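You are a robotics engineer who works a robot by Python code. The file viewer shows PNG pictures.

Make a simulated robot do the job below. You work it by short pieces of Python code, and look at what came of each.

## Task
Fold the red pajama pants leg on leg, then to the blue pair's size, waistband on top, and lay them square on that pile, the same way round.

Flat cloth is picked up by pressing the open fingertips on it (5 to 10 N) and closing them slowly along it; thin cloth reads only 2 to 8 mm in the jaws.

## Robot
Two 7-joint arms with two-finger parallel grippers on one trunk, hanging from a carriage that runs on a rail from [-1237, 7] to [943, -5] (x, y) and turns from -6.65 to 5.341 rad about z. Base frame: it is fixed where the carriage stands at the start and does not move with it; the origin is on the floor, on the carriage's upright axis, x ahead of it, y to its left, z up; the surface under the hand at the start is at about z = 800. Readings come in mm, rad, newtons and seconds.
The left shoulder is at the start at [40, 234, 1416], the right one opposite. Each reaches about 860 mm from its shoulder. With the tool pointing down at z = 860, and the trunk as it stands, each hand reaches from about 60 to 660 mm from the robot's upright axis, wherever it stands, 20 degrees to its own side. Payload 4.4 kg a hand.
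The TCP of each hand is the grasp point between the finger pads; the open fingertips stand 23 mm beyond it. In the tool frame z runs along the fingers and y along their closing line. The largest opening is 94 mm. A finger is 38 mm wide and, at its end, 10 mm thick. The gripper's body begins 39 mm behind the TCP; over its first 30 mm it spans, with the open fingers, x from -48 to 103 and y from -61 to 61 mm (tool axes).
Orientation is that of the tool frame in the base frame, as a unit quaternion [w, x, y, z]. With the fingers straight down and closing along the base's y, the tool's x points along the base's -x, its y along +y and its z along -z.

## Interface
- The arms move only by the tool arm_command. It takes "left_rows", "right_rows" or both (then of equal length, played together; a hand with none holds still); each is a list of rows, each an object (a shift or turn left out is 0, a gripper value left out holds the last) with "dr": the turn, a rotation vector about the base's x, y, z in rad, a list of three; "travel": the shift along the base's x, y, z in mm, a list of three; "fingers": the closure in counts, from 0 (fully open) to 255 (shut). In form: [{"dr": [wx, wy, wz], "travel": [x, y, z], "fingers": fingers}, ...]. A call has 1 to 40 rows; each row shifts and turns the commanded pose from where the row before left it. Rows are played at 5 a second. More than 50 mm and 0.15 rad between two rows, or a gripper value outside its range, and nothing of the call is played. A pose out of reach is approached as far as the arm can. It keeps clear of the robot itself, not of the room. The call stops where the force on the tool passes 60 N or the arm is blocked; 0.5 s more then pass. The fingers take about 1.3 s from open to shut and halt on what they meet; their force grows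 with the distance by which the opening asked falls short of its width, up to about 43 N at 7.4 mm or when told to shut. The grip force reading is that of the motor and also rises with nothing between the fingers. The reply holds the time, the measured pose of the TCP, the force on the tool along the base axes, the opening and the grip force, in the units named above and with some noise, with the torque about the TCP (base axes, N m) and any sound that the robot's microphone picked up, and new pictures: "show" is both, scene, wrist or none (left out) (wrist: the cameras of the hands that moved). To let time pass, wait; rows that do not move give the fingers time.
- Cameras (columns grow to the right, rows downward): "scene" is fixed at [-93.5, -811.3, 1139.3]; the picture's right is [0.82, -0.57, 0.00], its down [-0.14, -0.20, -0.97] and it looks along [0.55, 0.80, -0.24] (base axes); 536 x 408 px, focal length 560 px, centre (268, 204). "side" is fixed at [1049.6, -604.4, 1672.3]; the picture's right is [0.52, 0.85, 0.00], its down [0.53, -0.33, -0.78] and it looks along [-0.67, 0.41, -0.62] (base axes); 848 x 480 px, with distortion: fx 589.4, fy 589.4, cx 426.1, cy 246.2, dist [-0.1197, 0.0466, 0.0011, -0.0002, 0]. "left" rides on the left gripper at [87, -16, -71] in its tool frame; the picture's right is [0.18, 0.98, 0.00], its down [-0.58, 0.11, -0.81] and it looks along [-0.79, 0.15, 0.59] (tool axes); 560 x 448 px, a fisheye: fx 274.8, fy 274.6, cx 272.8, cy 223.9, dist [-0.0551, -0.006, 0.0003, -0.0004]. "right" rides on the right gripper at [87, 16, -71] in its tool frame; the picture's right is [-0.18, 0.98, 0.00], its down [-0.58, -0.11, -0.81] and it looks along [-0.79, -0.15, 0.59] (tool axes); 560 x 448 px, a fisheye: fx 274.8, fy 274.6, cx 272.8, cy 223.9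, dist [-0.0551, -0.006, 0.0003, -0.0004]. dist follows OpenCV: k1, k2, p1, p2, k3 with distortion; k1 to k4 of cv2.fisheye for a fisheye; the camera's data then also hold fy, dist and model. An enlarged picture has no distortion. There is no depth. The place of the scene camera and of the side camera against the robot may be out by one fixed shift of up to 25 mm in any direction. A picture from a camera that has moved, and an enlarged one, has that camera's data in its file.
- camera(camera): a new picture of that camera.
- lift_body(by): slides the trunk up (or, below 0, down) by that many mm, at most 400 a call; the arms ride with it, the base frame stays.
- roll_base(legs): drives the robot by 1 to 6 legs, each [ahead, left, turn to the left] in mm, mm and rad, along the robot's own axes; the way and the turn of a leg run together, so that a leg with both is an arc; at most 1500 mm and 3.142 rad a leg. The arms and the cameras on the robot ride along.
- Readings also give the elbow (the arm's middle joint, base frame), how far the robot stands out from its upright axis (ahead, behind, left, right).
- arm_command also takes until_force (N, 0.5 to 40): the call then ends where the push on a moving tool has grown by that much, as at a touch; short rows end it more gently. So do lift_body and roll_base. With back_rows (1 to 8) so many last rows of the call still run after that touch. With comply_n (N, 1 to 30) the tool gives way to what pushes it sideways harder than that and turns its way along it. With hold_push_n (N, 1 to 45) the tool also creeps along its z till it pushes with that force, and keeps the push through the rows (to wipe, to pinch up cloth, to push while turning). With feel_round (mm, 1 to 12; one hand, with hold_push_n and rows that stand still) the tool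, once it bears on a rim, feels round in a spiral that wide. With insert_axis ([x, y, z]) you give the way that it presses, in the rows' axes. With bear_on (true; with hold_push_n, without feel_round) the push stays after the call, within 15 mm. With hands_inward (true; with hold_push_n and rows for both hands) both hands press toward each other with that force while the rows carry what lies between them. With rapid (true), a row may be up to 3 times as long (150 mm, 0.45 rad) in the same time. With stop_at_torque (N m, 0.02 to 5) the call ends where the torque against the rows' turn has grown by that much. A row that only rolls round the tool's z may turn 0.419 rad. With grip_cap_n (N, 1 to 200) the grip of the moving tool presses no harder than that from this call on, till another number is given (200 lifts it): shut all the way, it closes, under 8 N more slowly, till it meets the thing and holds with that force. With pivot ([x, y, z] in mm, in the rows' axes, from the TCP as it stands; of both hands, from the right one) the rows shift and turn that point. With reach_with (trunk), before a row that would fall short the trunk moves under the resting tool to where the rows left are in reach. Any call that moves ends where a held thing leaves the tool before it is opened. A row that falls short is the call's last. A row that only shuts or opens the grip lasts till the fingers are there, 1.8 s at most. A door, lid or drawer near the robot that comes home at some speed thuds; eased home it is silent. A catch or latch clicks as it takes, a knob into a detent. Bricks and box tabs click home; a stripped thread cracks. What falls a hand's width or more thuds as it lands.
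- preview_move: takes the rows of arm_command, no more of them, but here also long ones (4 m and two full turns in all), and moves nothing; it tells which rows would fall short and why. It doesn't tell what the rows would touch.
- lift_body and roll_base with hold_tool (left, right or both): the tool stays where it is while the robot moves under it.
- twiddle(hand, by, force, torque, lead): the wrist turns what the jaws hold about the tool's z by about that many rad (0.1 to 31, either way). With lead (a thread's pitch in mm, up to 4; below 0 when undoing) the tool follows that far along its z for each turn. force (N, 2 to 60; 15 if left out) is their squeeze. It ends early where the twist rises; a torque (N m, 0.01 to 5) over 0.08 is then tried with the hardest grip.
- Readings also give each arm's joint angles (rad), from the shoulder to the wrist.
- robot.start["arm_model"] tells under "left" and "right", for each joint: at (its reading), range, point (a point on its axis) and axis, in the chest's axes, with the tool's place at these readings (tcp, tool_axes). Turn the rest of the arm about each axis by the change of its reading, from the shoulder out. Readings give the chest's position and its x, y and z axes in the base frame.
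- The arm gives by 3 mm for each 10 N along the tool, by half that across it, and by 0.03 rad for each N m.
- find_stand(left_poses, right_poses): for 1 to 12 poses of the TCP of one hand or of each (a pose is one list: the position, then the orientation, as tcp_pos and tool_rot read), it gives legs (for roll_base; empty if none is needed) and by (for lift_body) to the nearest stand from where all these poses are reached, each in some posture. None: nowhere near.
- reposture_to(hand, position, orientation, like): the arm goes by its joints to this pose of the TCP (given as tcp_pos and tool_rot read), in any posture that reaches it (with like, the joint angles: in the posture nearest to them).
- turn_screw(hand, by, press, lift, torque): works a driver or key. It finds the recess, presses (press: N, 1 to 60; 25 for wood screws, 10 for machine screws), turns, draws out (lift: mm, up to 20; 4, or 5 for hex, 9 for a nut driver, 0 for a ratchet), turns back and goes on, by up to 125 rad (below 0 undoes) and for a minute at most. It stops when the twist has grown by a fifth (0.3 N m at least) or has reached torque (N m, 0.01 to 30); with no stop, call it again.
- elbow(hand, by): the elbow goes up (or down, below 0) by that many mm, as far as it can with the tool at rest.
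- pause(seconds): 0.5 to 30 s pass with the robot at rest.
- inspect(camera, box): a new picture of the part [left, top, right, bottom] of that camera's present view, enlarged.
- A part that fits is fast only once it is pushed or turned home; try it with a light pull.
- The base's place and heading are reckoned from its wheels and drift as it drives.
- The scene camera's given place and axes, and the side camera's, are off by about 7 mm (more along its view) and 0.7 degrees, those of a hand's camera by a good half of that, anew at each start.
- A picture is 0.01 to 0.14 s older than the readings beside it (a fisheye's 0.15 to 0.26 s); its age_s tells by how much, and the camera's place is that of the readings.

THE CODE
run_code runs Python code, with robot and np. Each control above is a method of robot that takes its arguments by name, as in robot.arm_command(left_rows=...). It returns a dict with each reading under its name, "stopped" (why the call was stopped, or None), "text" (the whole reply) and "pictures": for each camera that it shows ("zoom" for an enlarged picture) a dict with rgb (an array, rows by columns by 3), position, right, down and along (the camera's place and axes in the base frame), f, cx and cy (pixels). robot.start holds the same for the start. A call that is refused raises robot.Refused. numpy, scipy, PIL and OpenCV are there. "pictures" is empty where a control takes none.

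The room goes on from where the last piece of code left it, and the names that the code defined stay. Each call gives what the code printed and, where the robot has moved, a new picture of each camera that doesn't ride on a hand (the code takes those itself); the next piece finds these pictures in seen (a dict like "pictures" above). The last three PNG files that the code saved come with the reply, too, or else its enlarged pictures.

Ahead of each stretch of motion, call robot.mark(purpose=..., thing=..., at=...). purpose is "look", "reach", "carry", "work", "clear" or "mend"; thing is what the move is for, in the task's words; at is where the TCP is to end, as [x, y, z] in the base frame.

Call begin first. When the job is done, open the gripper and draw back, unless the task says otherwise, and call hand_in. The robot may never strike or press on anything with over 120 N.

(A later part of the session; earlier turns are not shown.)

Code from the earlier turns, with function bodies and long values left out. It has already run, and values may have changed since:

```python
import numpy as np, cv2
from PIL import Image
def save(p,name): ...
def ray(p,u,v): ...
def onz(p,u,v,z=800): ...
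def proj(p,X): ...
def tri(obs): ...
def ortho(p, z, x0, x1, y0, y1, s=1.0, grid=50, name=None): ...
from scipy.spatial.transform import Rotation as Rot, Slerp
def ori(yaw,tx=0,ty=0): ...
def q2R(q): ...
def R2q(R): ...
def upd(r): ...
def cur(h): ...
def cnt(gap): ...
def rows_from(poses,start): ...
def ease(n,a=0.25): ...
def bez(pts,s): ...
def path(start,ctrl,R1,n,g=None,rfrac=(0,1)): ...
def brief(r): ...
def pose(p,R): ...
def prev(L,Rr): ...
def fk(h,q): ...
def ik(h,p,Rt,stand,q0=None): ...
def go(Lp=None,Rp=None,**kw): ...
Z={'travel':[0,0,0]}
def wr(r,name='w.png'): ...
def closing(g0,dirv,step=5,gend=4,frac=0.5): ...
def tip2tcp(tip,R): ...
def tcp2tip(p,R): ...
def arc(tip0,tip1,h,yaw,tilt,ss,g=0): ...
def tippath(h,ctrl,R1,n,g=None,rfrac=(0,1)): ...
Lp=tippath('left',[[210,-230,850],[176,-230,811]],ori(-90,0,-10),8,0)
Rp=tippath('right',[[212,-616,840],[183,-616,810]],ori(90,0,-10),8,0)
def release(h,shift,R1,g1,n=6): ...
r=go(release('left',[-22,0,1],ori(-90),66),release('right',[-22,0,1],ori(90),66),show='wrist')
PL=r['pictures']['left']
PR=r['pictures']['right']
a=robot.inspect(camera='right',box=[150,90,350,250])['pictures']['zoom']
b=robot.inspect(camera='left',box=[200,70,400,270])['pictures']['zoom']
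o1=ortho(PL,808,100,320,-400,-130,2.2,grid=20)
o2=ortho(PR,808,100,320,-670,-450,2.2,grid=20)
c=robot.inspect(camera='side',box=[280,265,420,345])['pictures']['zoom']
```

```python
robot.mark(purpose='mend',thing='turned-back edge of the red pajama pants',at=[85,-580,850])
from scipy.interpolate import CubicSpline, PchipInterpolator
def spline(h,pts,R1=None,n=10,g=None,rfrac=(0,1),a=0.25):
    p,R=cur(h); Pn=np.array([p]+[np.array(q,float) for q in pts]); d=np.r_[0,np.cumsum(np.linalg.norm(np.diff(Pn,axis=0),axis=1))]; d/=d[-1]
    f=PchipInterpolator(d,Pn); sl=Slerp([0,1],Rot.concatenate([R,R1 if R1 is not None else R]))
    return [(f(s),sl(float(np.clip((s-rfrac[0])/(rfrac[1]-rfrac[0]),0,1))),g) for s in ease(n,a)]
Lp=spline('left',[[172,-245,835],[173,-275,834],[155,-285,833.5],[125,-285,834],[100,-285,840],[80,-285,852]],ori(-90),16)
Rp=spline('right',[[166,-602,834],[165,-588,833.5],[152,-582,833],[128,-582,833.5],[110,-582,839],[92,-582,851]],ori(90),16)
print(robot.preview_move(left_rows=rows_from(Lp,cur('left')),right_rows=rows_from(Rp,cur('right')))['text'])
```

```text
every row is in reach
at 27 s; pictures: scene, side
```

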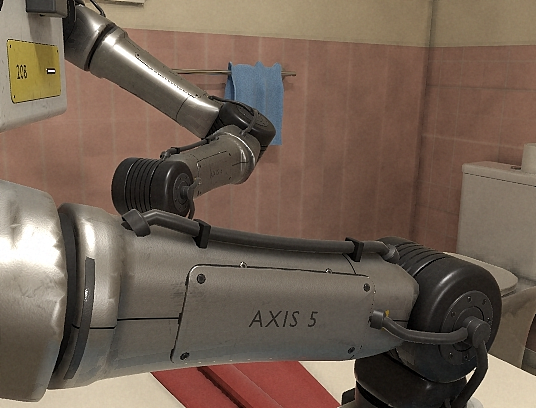

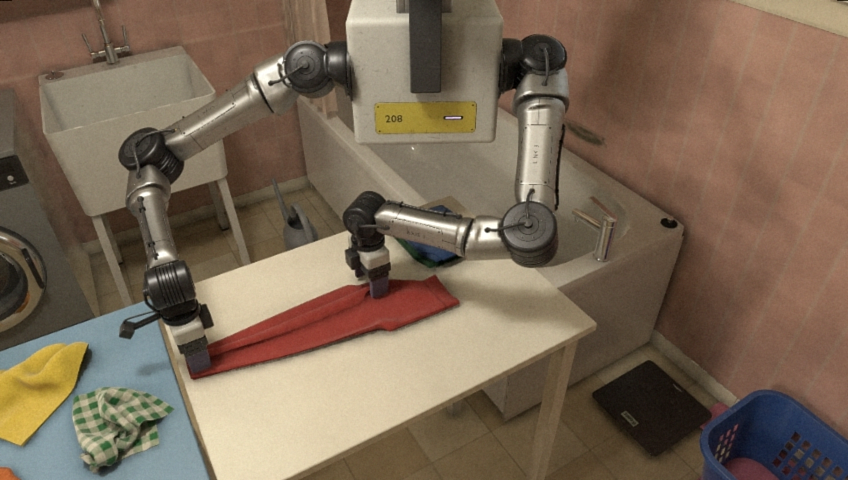

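```python
for l,rr in zip(Lp,Rp): print(np.round(l[0]),np.round(rr[0]))
r=go(Lp[:11],Rp[:11],show='wrist'); brief(r); wr(r,'w1.png')
a=robot.inspect(camera='side',box=[150,250,490,410])['pictures']['zoom']; save(a,'a.png')
```

```text
[ 158. -232.  835.] [ 162. -613.  834.]
[ 165. -236.  835.] [ 164. -609.  834.]
[ 171. -241.  835.] [ 166. -604.  834.]
[ 172. -250.  835.] [ 166. -596.  834.]
[ 173. -263.  834.] [ 165. -588.  833.]
[ 173. -275.  834.] [ 159. -583.  833.]
[ 165. -282.  834.] [ 150. -582.  833.]
[ 153. -285.  834.] [ 141. -582.  833.]
[ 141. -285.  834.] [ 133. -582.  833.]
[ 129. -285.  834.] [ 125. -582.  834.]
[ 117. -285.  835.] [ 117. -582.  836.]
[ 106. -285.  838.] [ 109. -582.  839.]
[  96. -285.  842.] [ 103. -582.  843.]
[  89. -285.  846.] [  98. -582.  846.]
[  83. -285.  849.] [  94. -582.  849.]
[  80. -285.  852.] [  92. -582.  851.]
stopped None
time 29.3
left_tcp_pos [117.5, -284.9, 835.6]
left_tool_rot [0.002, 0.707, 0.707, -0.001]
left_force [-1.3, 0.5, 2.0]
left_finger_gap 65.6
left_finger_force 0.6
right_tcp_pos [117.4, -582.3, 836.2]
right_tool_rot [0.0, -0.706, 0.708, 0.0]
right_force [1.2, -1.5, -6.3]
right_finger_gap 65.6
right_finger_force 0.2
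chest position [-0.0, -0.1, 1217.1]
robot x, y, heading [-2.7, -1.9, -0.514]
at 29 s; pictures: scene, side, w1.png, a.png
```

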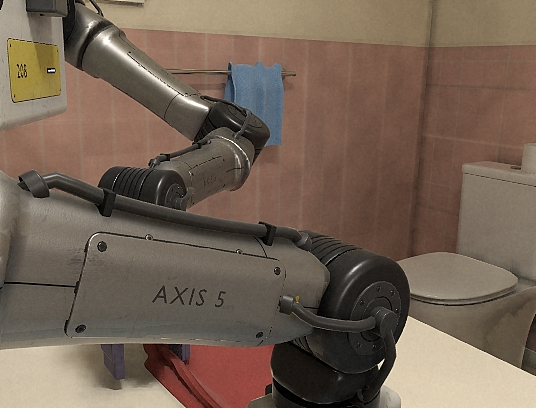

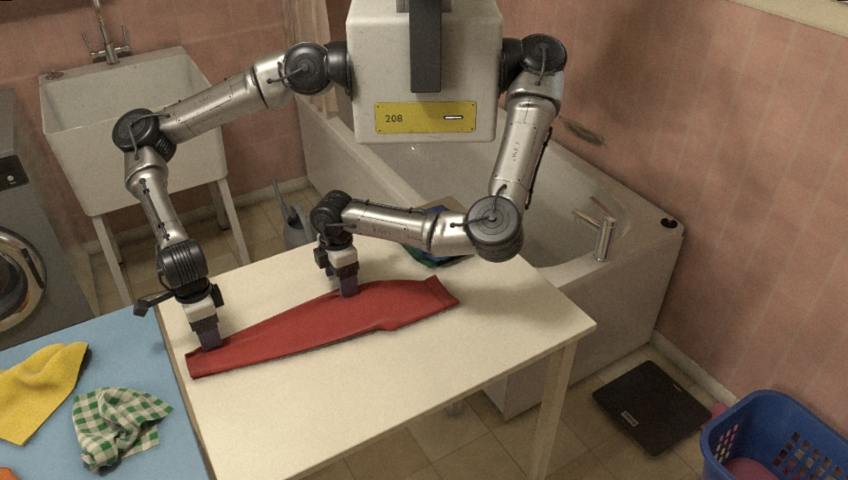

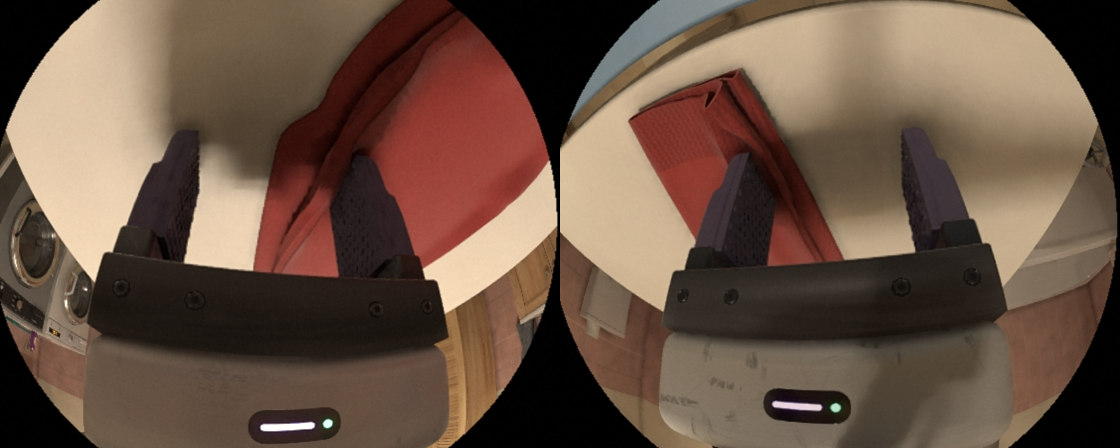

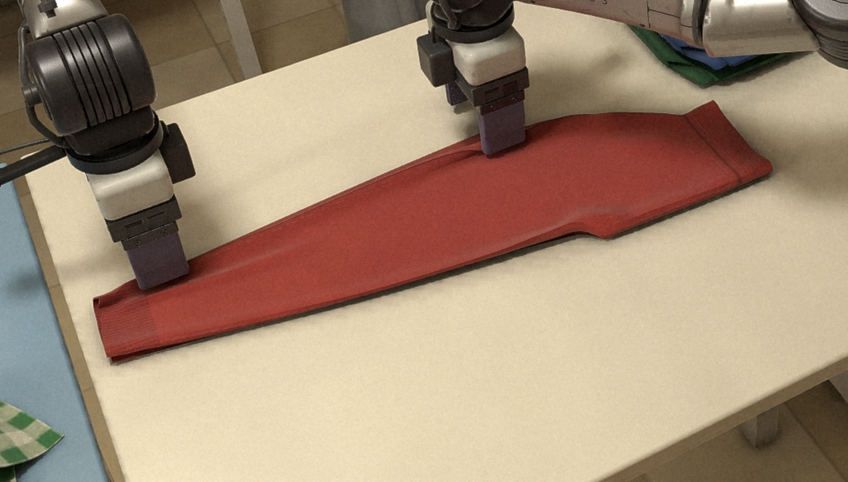

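```python
Lp=spline('left',[[98,-285,836],[84,-283,842],[80,-275,880]],ori(-90),7)
Rp=spline('right',[[105,-582,837],[96,-583,843],[98,-588,880]],ori(90),7)
r=go(Lp,Rp,show='wrist'); brief(r); wr(r,'w1.png')
a=robot.inspect(camera='side',box=[150,250,490,410])['pictures']['zoom']; save(a,'a.png')
Lw=[pose([240,-110,830],ori(0,-5)),pose([240,-290,950],ori(0)),pose([240,-450,845],ori(0,0)),pose([240,-520,850],ori(0))]
Rw=[pose([180,-625,830],ori(0,5)),pose([180,-480,950],ori(0)),pose([180,-350,840],ori(0)),pose([180,-280,850],ori(0))]
prev(Lw,None); prev(None,Rw)
```

```text
stopped None
time 31.3
left_tcp_pos [80.1, -275.3, 879.7]
left_tool_rot [-0.001, 0.707, 0.707, 0.001]
left_force [-1.8, -0.5, 1.3]
left_finger_gap 65.6
left_finger_force 0.1
right_tcp_pos [97.8, -587.7, 880.7]
right_tool_rot [-0.001, 0.709, -0.705, 0.001]
right_force [2.3, -2.8, -7.2]
right_finger_gap 65.6
right_finger_force 0.1
chest position [0.0, 0.1, 1215.6]
robot x, y, heading [-2.7, -1.9, -0.514]
left hand would fall short: row 3, 4 (row 3: joint 2 at its end (1 is at the shoulder); short by 23.0 mm and 0.0 rad; no clear posture reaches the last pose from here; with reach_with the robot looks for a place from which the rows are in reach)
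right hand would fall short: row 4 (row 4: the arm would meet the other arm; short by 22.0 mm and 0.0 rad; the last pose is in reach with the trunk moved by 200.0 mm; with reach_with the robot looks for a place from which the rows are in reach)
at 31 s; pictures: scene, side, w1.png, a.png
```

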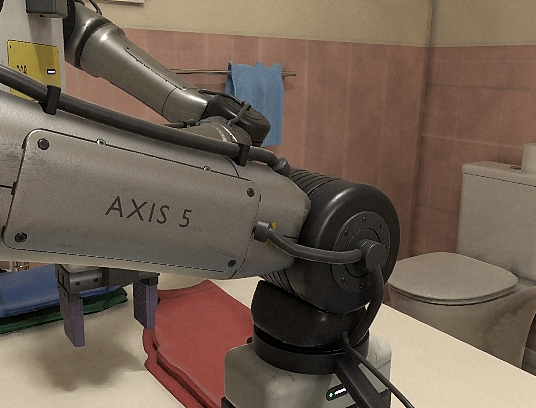

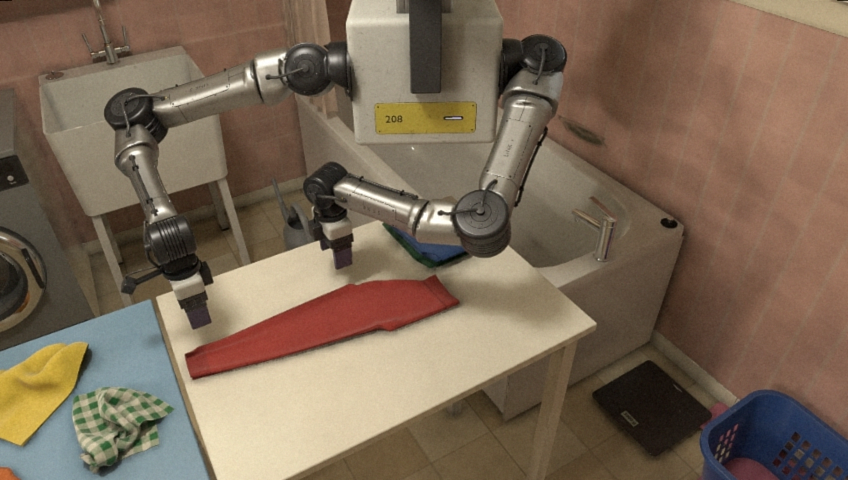

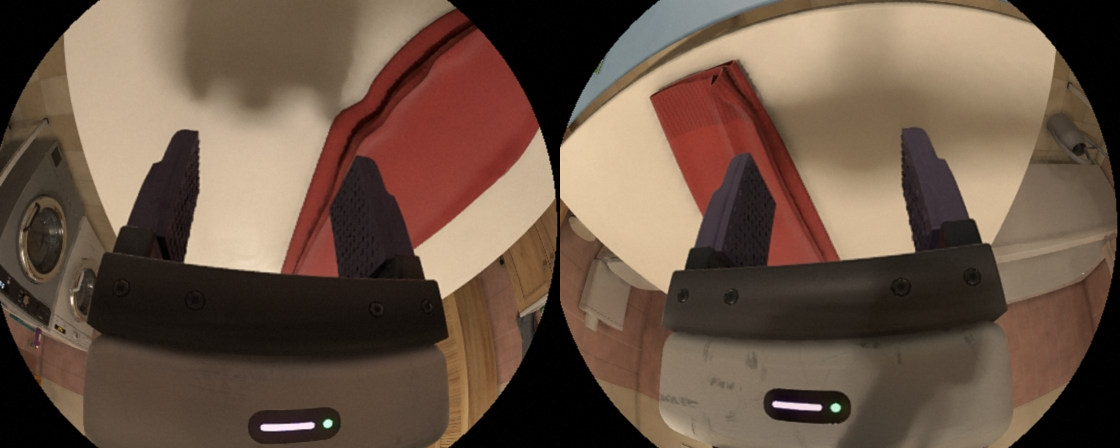

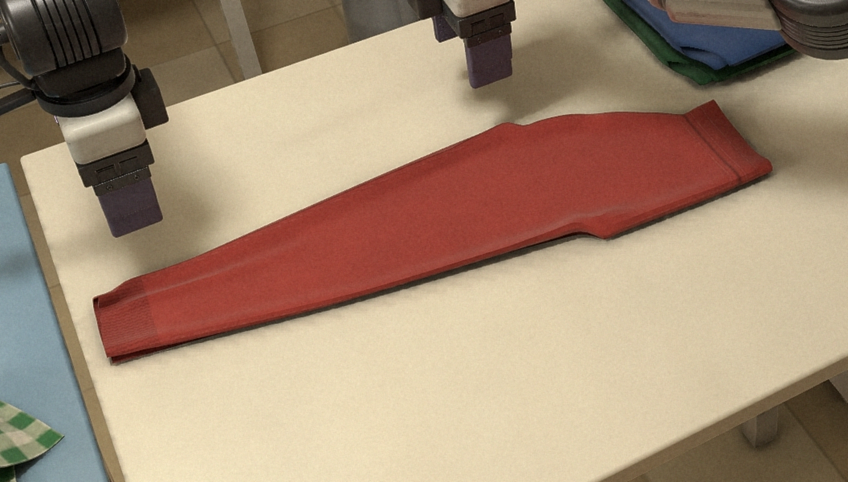

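```python
PL=r['pictures']['left']; PR=r['pictures']['right']
za=robot.inspect(camera='right',box=[70,40,250,200])['pictures']['zoom']; save(za,'z.png')
o1=ortho(PL,806,90,330,-400,-130,2.2,grid=20); o2=ortho(za,804,90,330,-680,-500,2.2,grid=20)
Image.fromarray(np.hstack([o2,o1])).save('o.png')
zs=robot.inspect(camera='side',box=[170,240,490,400])['pictures']['zoom']
def fixside(p):
    q=dict(p); q['position']=np.array(p['position'])+np.array([-23,-20,0]); return q
ortho(fixside(zs),806,90,330,-680,-60,1.8,grid=20,name='os.png');
```

```text
at 31 s; pictures: z.png, o.png, os.png
```

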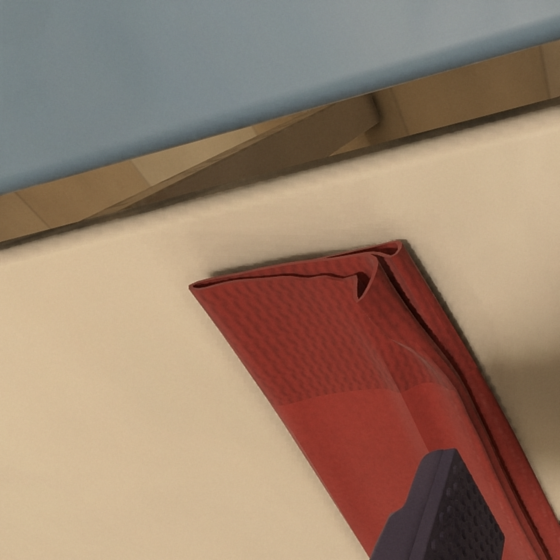

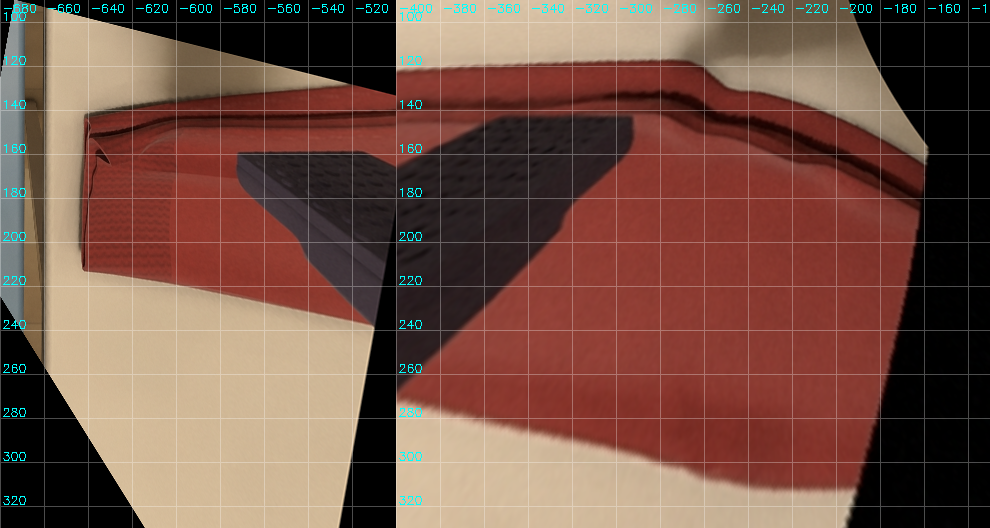

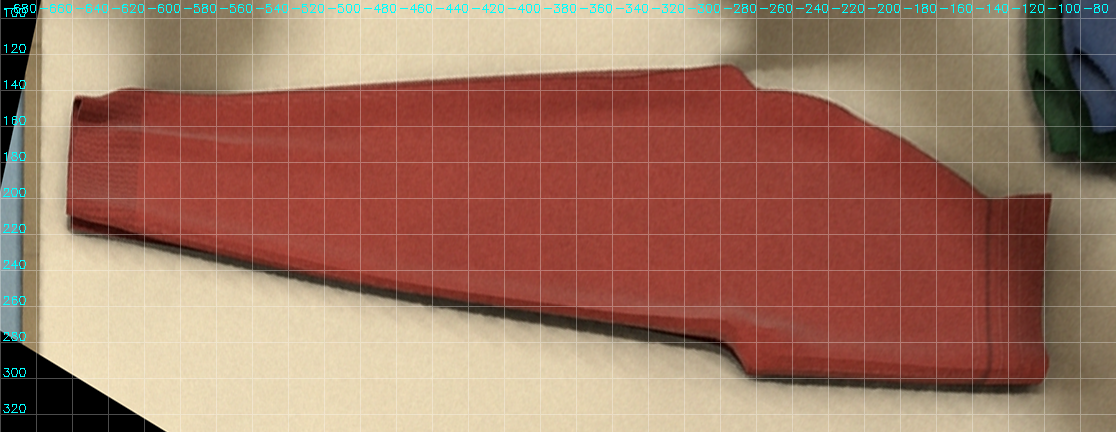

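```python
robot.mark(purpose='reach',thing='cuffs of the red pajama pants',at=[179,-625,827])
Rg=ori(0,5,0)
Rp=path(cur('right'),[[170,-622,900],[179,-626,885],tip2tcp([179,-623.5,815],Rg)],Rg,16,46,rfrac=(0,0.88))
Lp=path(cur('left'),[[170,-260,950],[380,-120,950],[430,110,950]],ori(-60),16)
print(robot.preview_move(left_rows=rows_from(Lp,cur('left')),right_rows=rows_from(Rp,cur('right')))['text'])
print(max(np.linalg.norm(x['dr']) for x in rows_from(Rp,cur('right'))),max(np.linalg.norm(x['travel']) for x in rows_from(Lp,cur('left'))))
```

```text
every row is in reach
0.13797822194452422 49.85262455948646
at 31 s; pictures: scene, side
```

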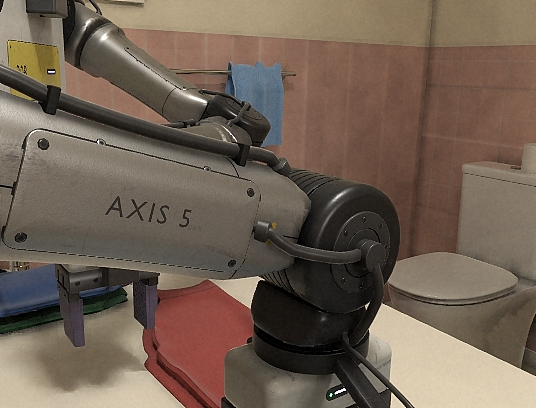

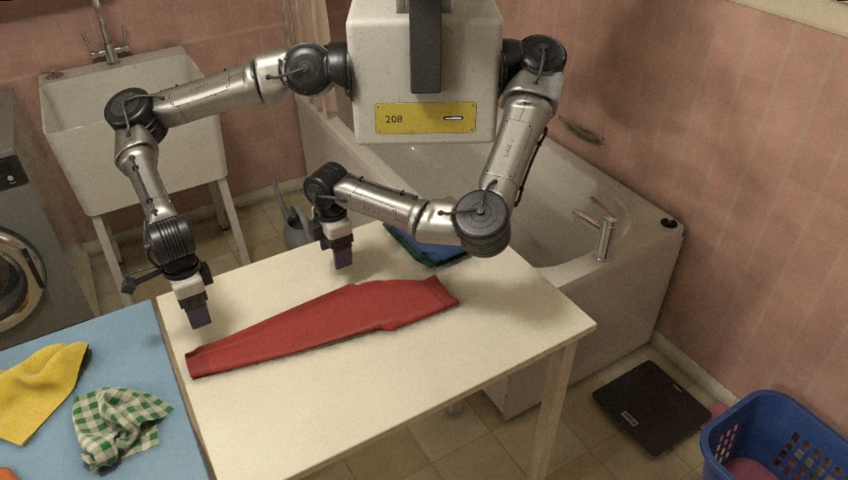

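```python
r=go(Lp,Rp,show='wrist'); brief(r); wr(r,'w1.png')
PR=r['pictures']['right']
za=robot.inspect(camera='right',box=[160,60,380,240])['pictures']['zoom']; save(za,'z.png')
ortho(PR,805,100,260,-690,-540,4,grid=10,name='o.png');
```

```text
stopped None
time 35.0
left_tcp_pos [430.0, 110.5, 950.2]
left_tool_rot [-0.002, 0.502, 0.865, -0.001]
left_force [-1.6, 0.5, -1.1]
left_finger_gap 65.6
left_finger_force 0.3
right_tcp_pos [178.8, -626.1, 837.1]
right_tool_rot [0.0, -0.001, 0.999, 0.046]
right_force [0.6, 0.7, -0.7]
right_finger_gap 45.6
right_finger_force 0.1
chest position [-0.0, 0.0, 1216.7]
robot x, y, heading [-2.7, -1.9, -0.514]
at 35 s; pictures: scene, side, w1.png, z.png, o.png
```

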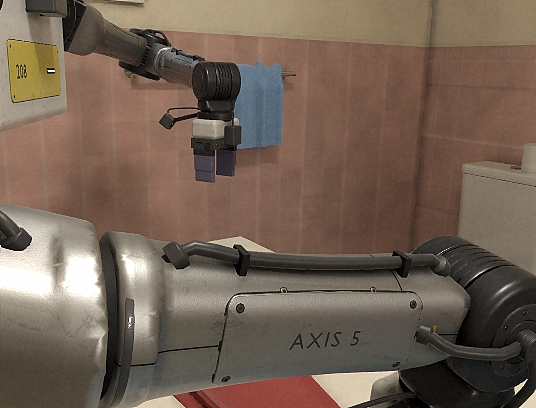

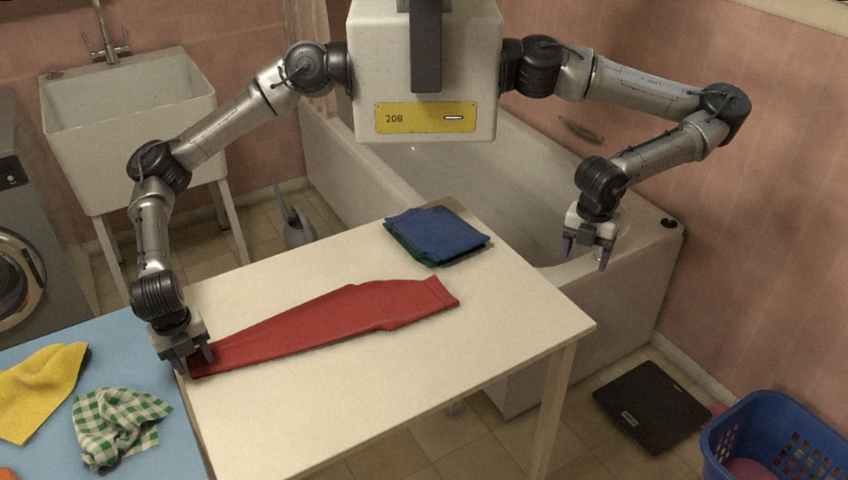

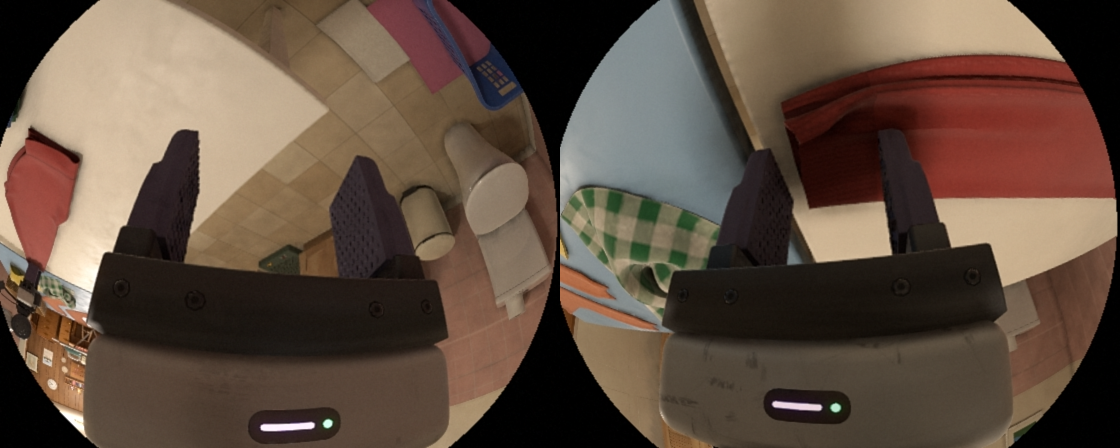

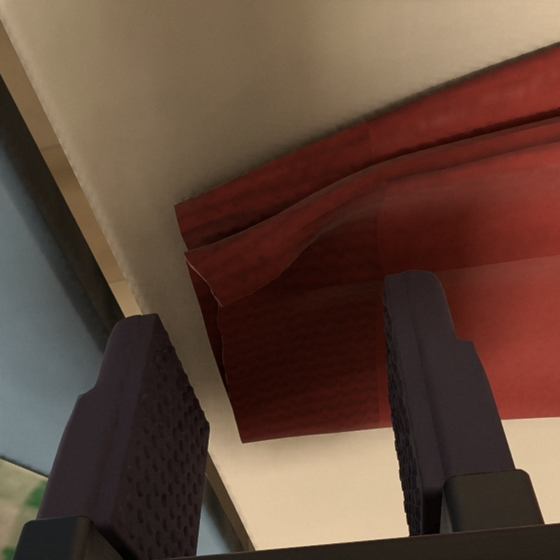

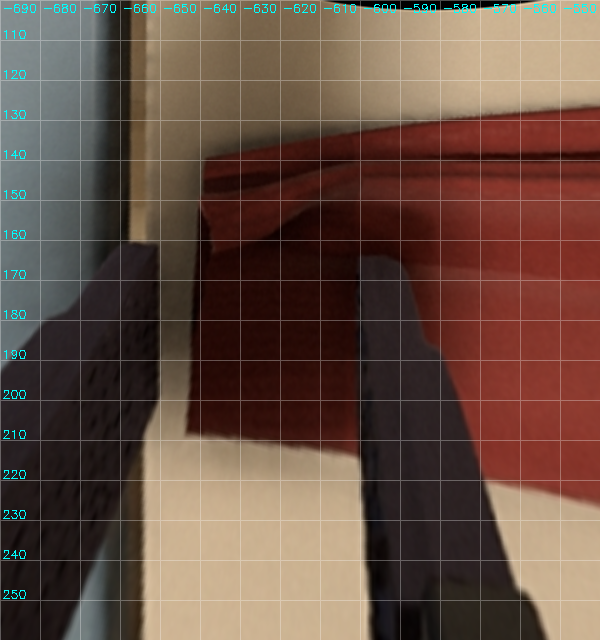

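```python
r=go(None,path(cur('right'),[[178,-623.5,828.5]],Rg,2,46))
r=upd(robot.arm_command(right_rows=[Z]*4,hold_push_n=7)); print(r['right_tcp_pos'],r['right_force'],r['right_moment'],r['stopped'])
rows=closing(46,[0,1,0],gend=8)
for x in rows[:7]: x['dr']=[np.radians(0.6),0,0]; x['travel'][1]-=0.25
r=upd(robot.arm_command(right_rows=rows,hold_push_n=7,show='wrist')); brief(r); wr(r,'w1.png')
za=robot.inspect(camera='right',box=[180,60,380,230])['pictures']['zoom']; save(za,'z.png')
a=robot.inspect(camera='side',box=[150,300,290,400])['pictures']['zoom']; save(a,'a.png')
```

```text
[178.6, -622.9, 825.6] [-1.0, 2.0, 6.9] [-0.14, -0.24, -0.06] None
stopped None
time 38.9
left_tcp_pos [430.2, 109.3, 950.2]
left_tool_rot [-0.002, 0.502, 0.865, -0.001]
left_force [-0.8, -1.5, 1.0]
left_finger_gap 65.6
left_finger_force 0.0
right_tcp_pos [179.3, -607.9, 825.8]
right_tool_rot [0.002, 0.002, 0.997, 0.078]
right_force [0.5, -4.4, 5.8]
right_finger_gap 7.3
right_finger_force 8.3
chest position [0.2, -0.8, 1216.7]
robot x, y, heading [-2.7, -1.9, -0.514]
at 39 s; pictures: scene, side, w1.png, z.png, a.png
```

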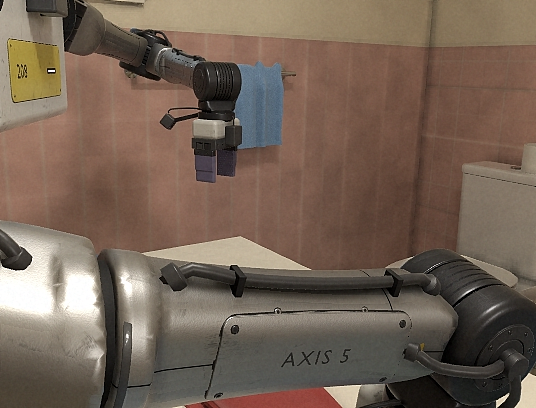

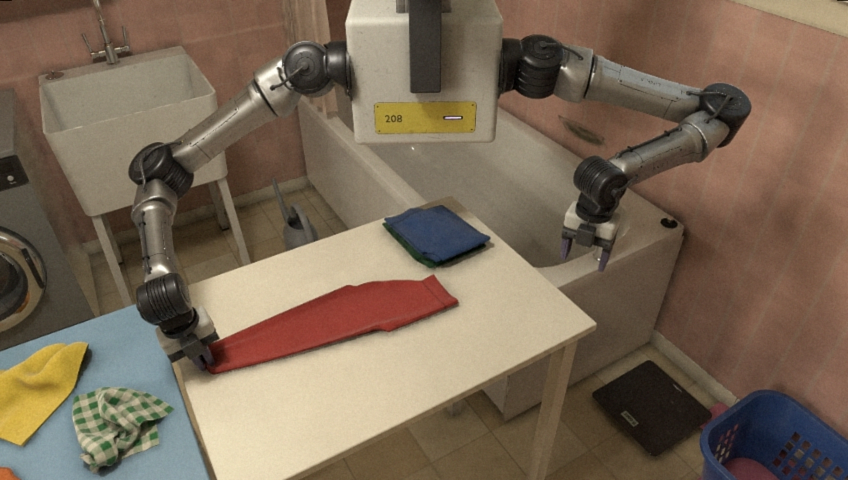

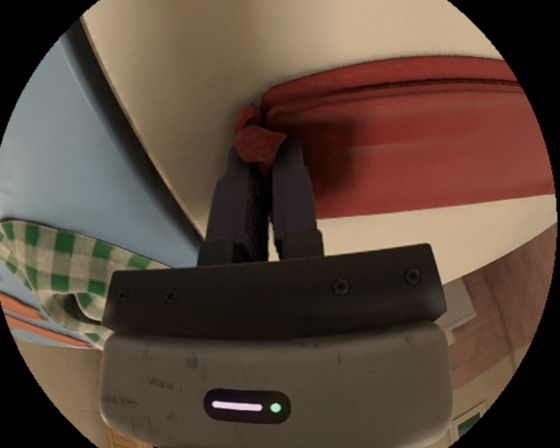

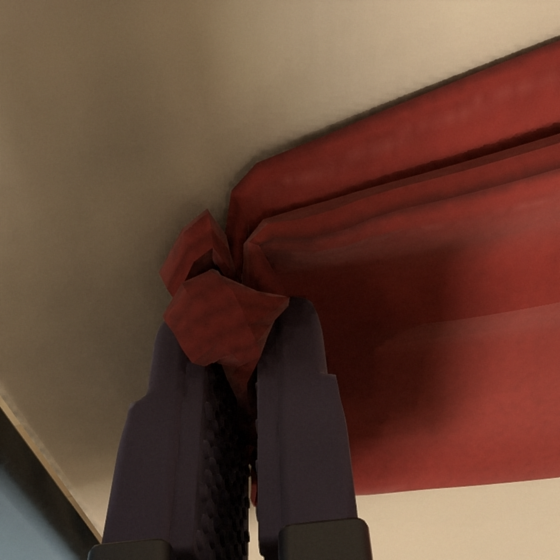

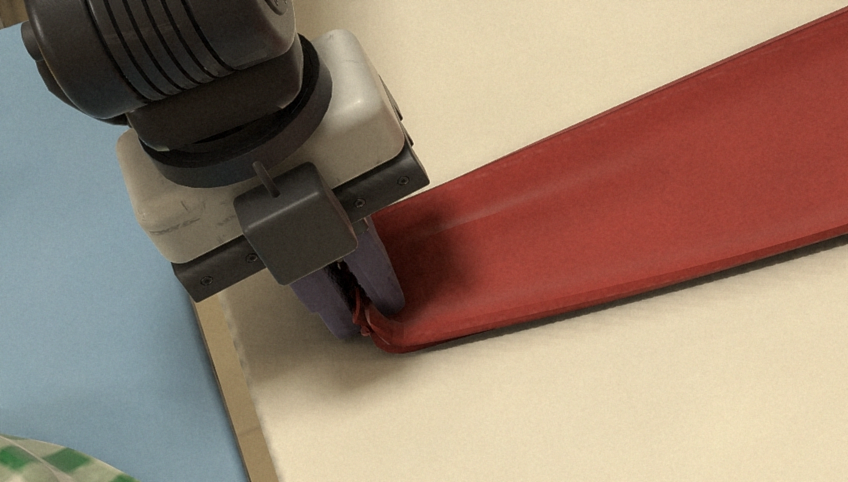

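```python
zs=robot.inspect(camera='side',box=[170,240,490,400])['pictures']['zoom']
ortho(fixside(zs),806,90,330,-680,-60,1.8,grid=20,name='os.png')
t0=tcp2tip(*cur('right')); print(t0)
t1=np.array([180,-366,816.])
Rs_=cur('right')[1]; Re=ori(0,-8,0); sl=Slerp([0,1],Rot.concatenate([Rs_,Re]))
def arc2(t0,t1,h,sl,ss,g=0):
    out=[]
    for s in ss:
        tip=t0*(1-s)+t1*s; tip[2]+=h*np.sin(np.pi*s)**0.9; R=sl(s); out.append((tip2tcp(tip,R),R,g))
    return out
ss=ease(20); ss[-1]=1
Rp=arc2(t0,t1,92,sl,ss)
print(robot.preview_move(right_rows=rows_from(Rp,cur('right')))['text'])
```

```text
[ 179.39889001 -604.32330925  803.08001972]
every row is in reach
at 39 s; pictures: scene, side, os.png
```

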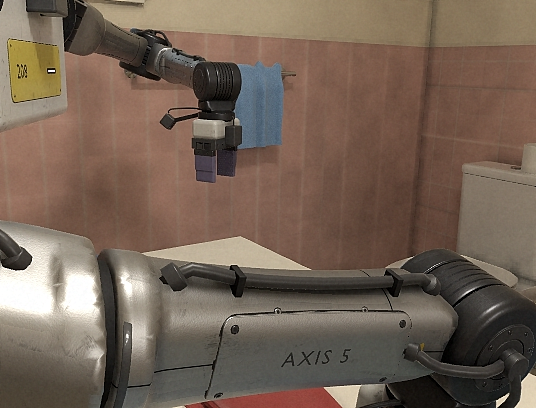

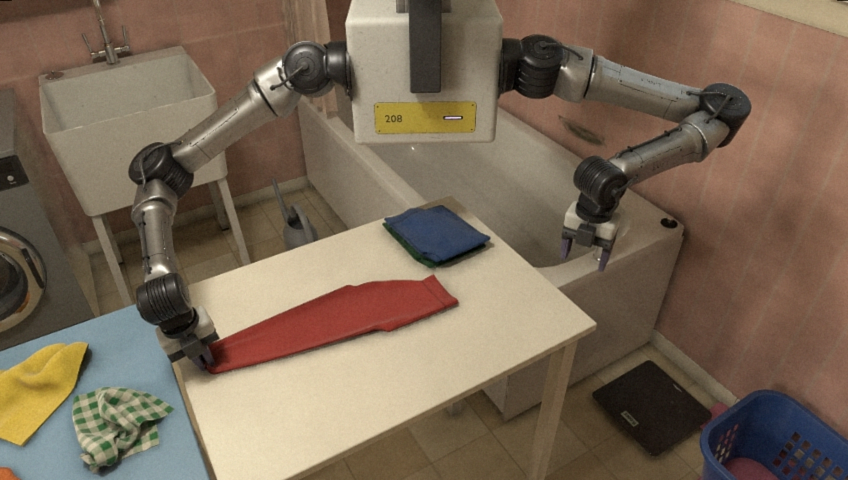

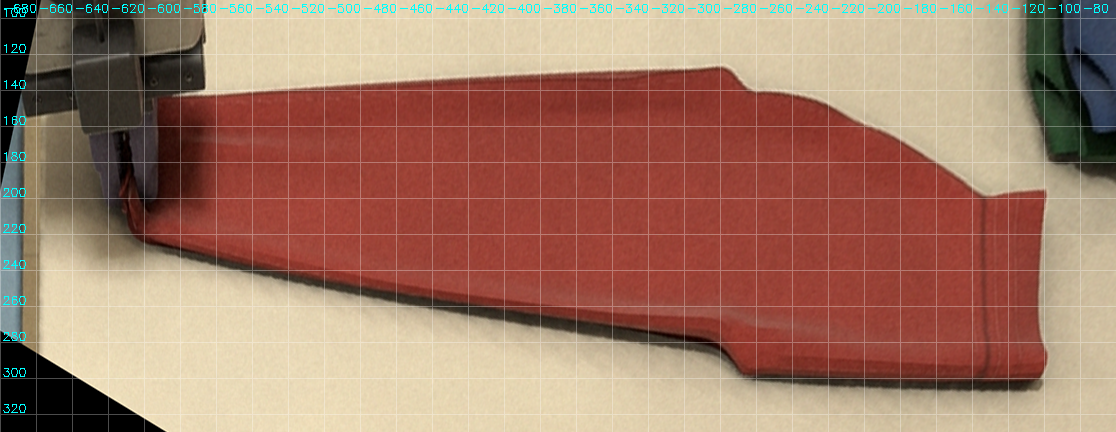

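```python
t1=np.array([180,-372,817.])
Rp=arc2(t0,t1,90,sl,ss)
robot.mark(purpose='work',thing='fold the cuff third of the red pajama pants',at=[float(a) for a in Rp[-1][0]])
r=go(None,Rp,show='wrist'); brief(r); wr(r,'w1.png')
zs=robot.inspect(camera='side',box=[230,240,480,390])['pictures']['zoom']; save(zs,'a.png')
ortho(fixside(zs),808,90,330,-560,-60,2,grid=20,name='os.png');
```

```text
stopped None
time 43.5
left_tcp_pos [430.1, 110.0, 950.2]
left_tool_rot [-0.002, 0.502, 0.865, -0.001]
left_force [-0.8, -0.3, -0.6]
left_finger_gap 65.6
left_finger_force 0.0
right_tcp_pos [178.3, -366.4, 835.3]
right_tool_rot [-0.001, 0.002, 0.998, -0.067]
right_force [0.8, -1.0, -0.6]
right_finger_gap 6.8
right_finger_force 6.0
chest position [0.0, -0.2, 1216.7]
robot x, y, heading [-2.7, -1.9, -0.514]
at 43 s; pictures: scene, side, w1.png, a.png, os.png
```

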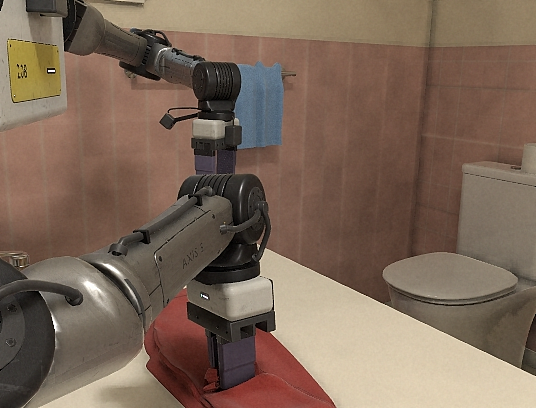

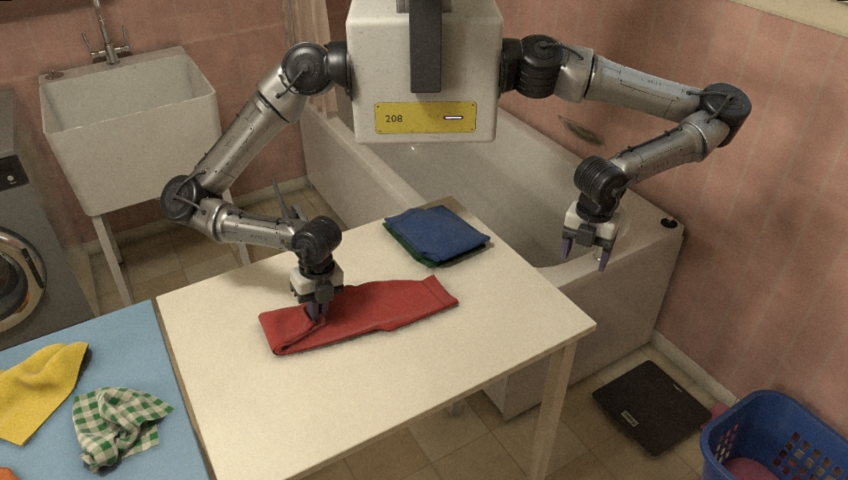

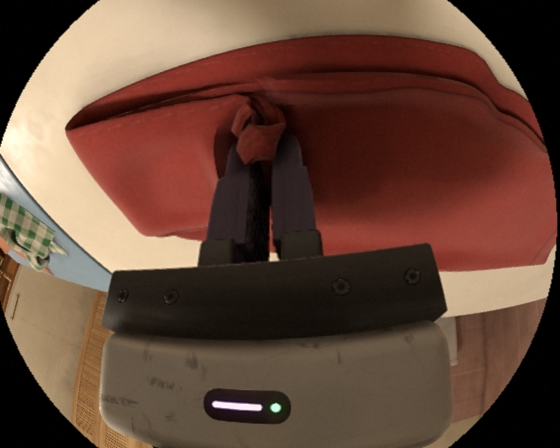

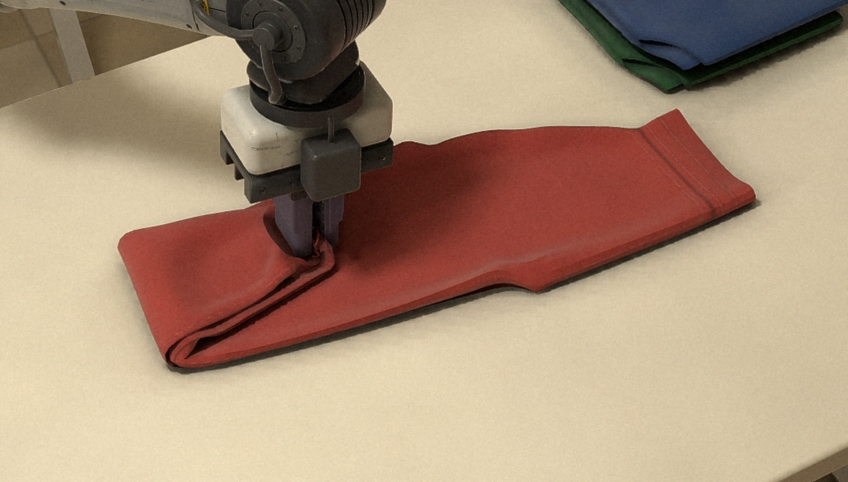

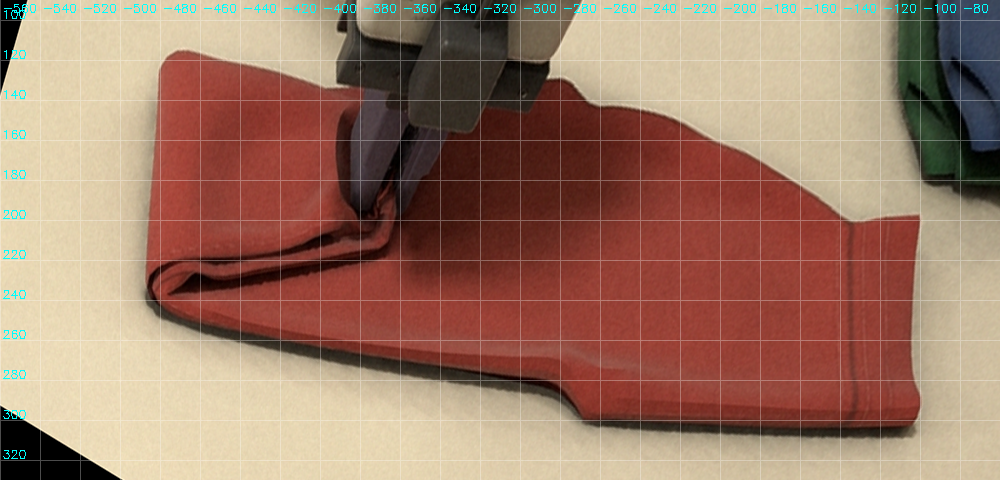

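```python
robot.mark(purpose='clear',thing='cuffs of the red pajama pants',at=[178,-345,841])
r=go(None,release('right',[0,22,5],ori(0),62),show='wrist'); brief(r); wr(r,'w1.png')
za=robot.inspect(camera='right',box=[150,50,380,250])['pictures']['zoom']; save(za,'z.png')
zs=robot.inspect(camera='side',box=[250,270,390,360])['pictures']['zoom']; save(zs,'a.png')
```

```text
stopped None
time 45.2
left_tcp_pos [430.1, 110.3, 950.2]
left_tool_rot [-0.002, 0.502, 0.865, -0.001]
left_force [-1.0, -0.1, 0.8]
left_finger_gap 65.6
left_finger_force 0.1
right_tcp_pos [178.6, -348.1, 840.3]
right_tool_rot [-0.003, -0.003, 1.0, 0.0]
right_force [0.6, -1.6, -3.2]
right_finger_gap 62.4
right_finger_force 0.0
chest position [0.0, -0.1, 1216.7]
robot x, y, heading [-2.7, -1.9, -0.514]
at 45 s; pictures: scene, side, w1.png, z.png, a.png
```

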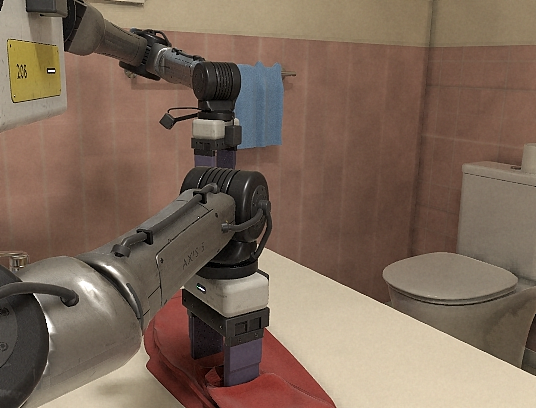

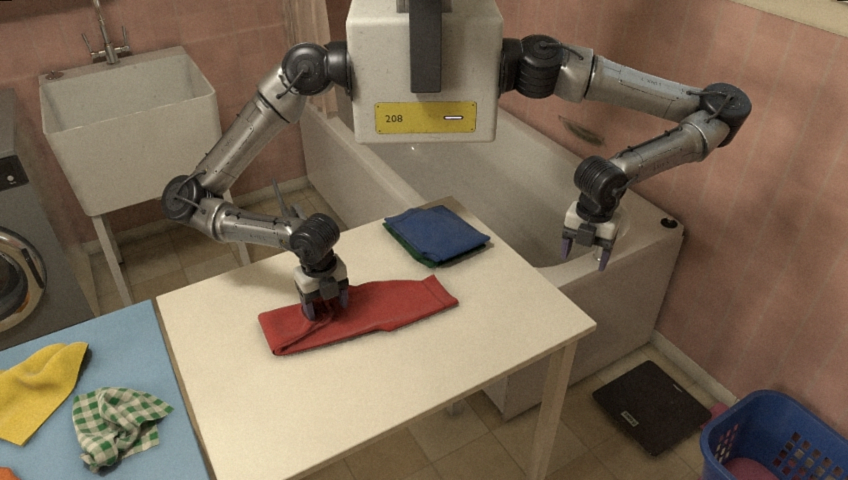

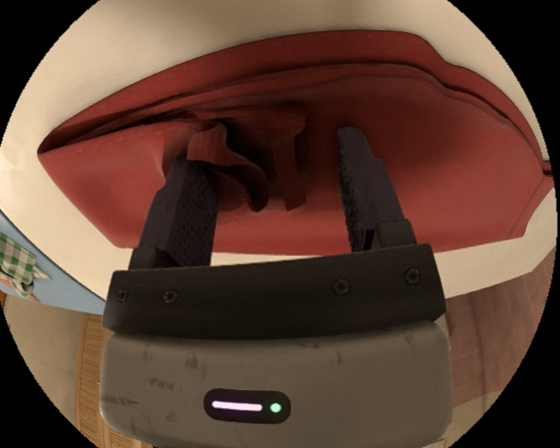

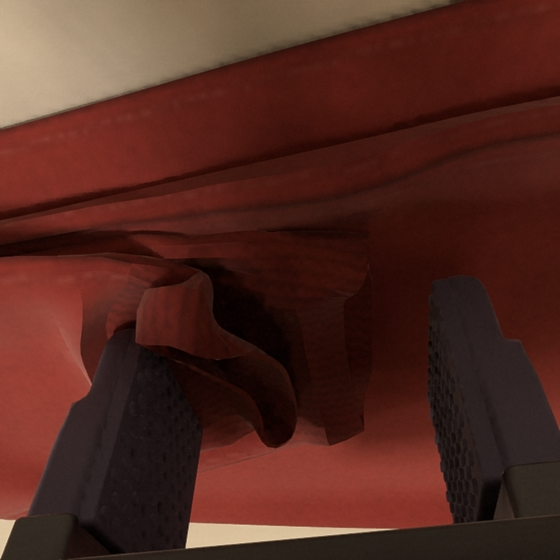

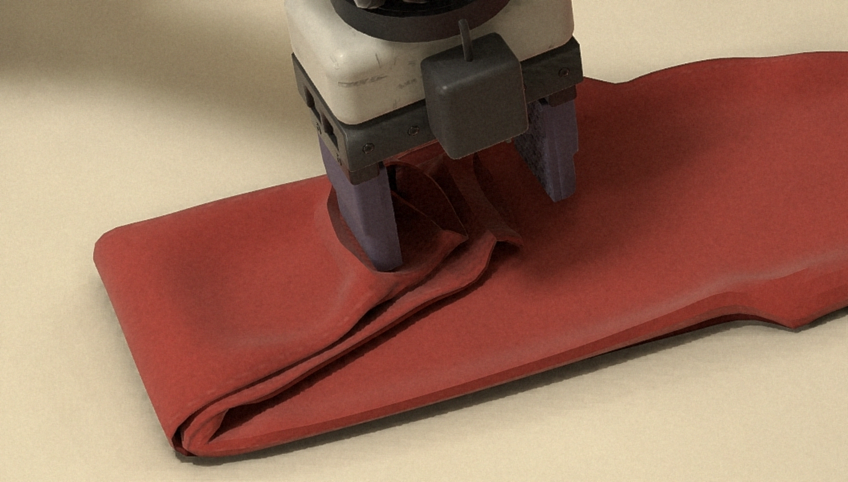

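```python
zs=robot.inspect(camera='scene',box=[170,320,300,408])['pictures']['zoom']; save(zs,'a.png')
zs=robot.inspect(camera='side',box=[285,290,345,335])['pictures']['zoom']; save(zs,'b.png')
```

```text
at 45 s; pictures: a.png, b.png
```

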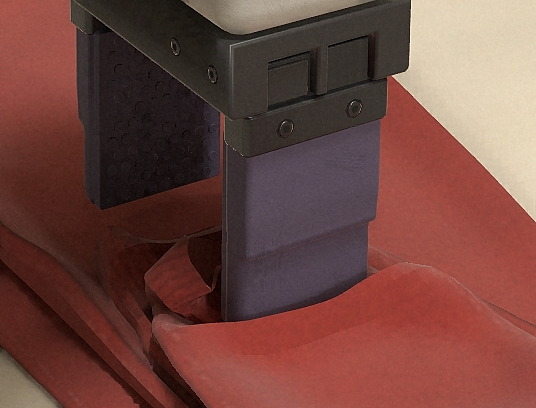

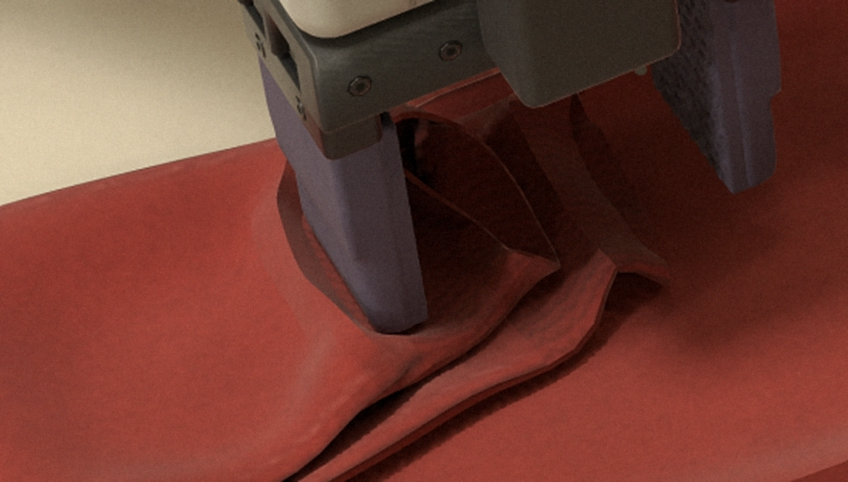

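```python
Rg=ori(0,-5,0)
Rp1=spline('right',[[178.5,-330,842],[178.5,-305,843],[179,-285,848]],ori(0),6,62)
st=(Rp1[-1][0],Rp1[-1][1])
Rp2=path(st,[[190,-230,885],[242,-125,895],tip2tcp([242,-119,826],Rg)],Rg,10,46)
print(robot.preview_move(right_rows=rows_from(Rp1+Rp2,cur('right')))['text'])
Rw=[pose(tip2tcp([242,-135,803],ori(0,-9)),ori(0,-9)),pose([242,-290,950],ori(0)),pose([242,-450,845],ori(0,8)),pose([242,-520,850],ori(0))]
prev(None,[pose(Rp2[-1][0],Rg)]+Rw)
```

```text
every row is in reach
every row is in reach
at 45 s; pictures: scene, side
```

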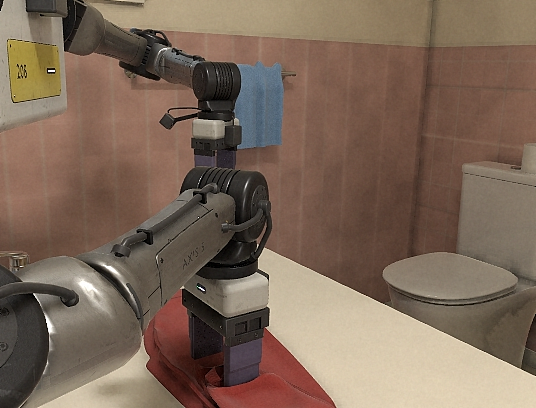

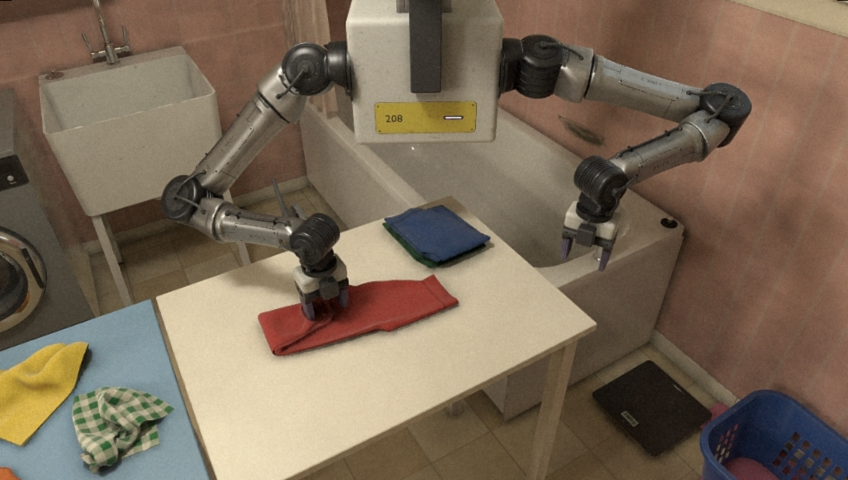

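```python
robot.mark(purpose='work',thing='smooth the cuffs of the red pajama pants',at=[179,-285,848])
r=go(None,Rp1,show='wrist'); brief(r); wr(r,'w1.png'); print(r['right_elbow'],r['right_joint angles'])
zs=robot.inspect(camera='side',box=[250,270,390,360])['pictures']['zoom']; save(zs,'a.png')
```

```text
stopped None
time 46.9
left_tcp_pos [430.0, 110.3, 950.2]
left_tool_rot [-0.002, 0.502, 0.865, -0.001]
left_force [-2.0, -0.7, 0.8]
left_finger_gap 65.6
left_finger_force 0.1
right_tcp_pos [179.0, -284.9, 847.7]
right_tool_rot [-0.002, 0.002, 1.0, 0.0]
right_force [-0.2, -1.8, -3.4]
right_finger_gap 62.4
right_finger_force 0.1
chest position [0.0, -0.0, 1216.7]
robot x, y, heading [-2.7, -1.9, -0.514]
[-70.0, -487.0, 949.0] [0.428, 0.712, -1.035, 2.325, 0.752, -1.829, 0.75]
at 47 s; pictures: scene, side, w1.png, a.png
```

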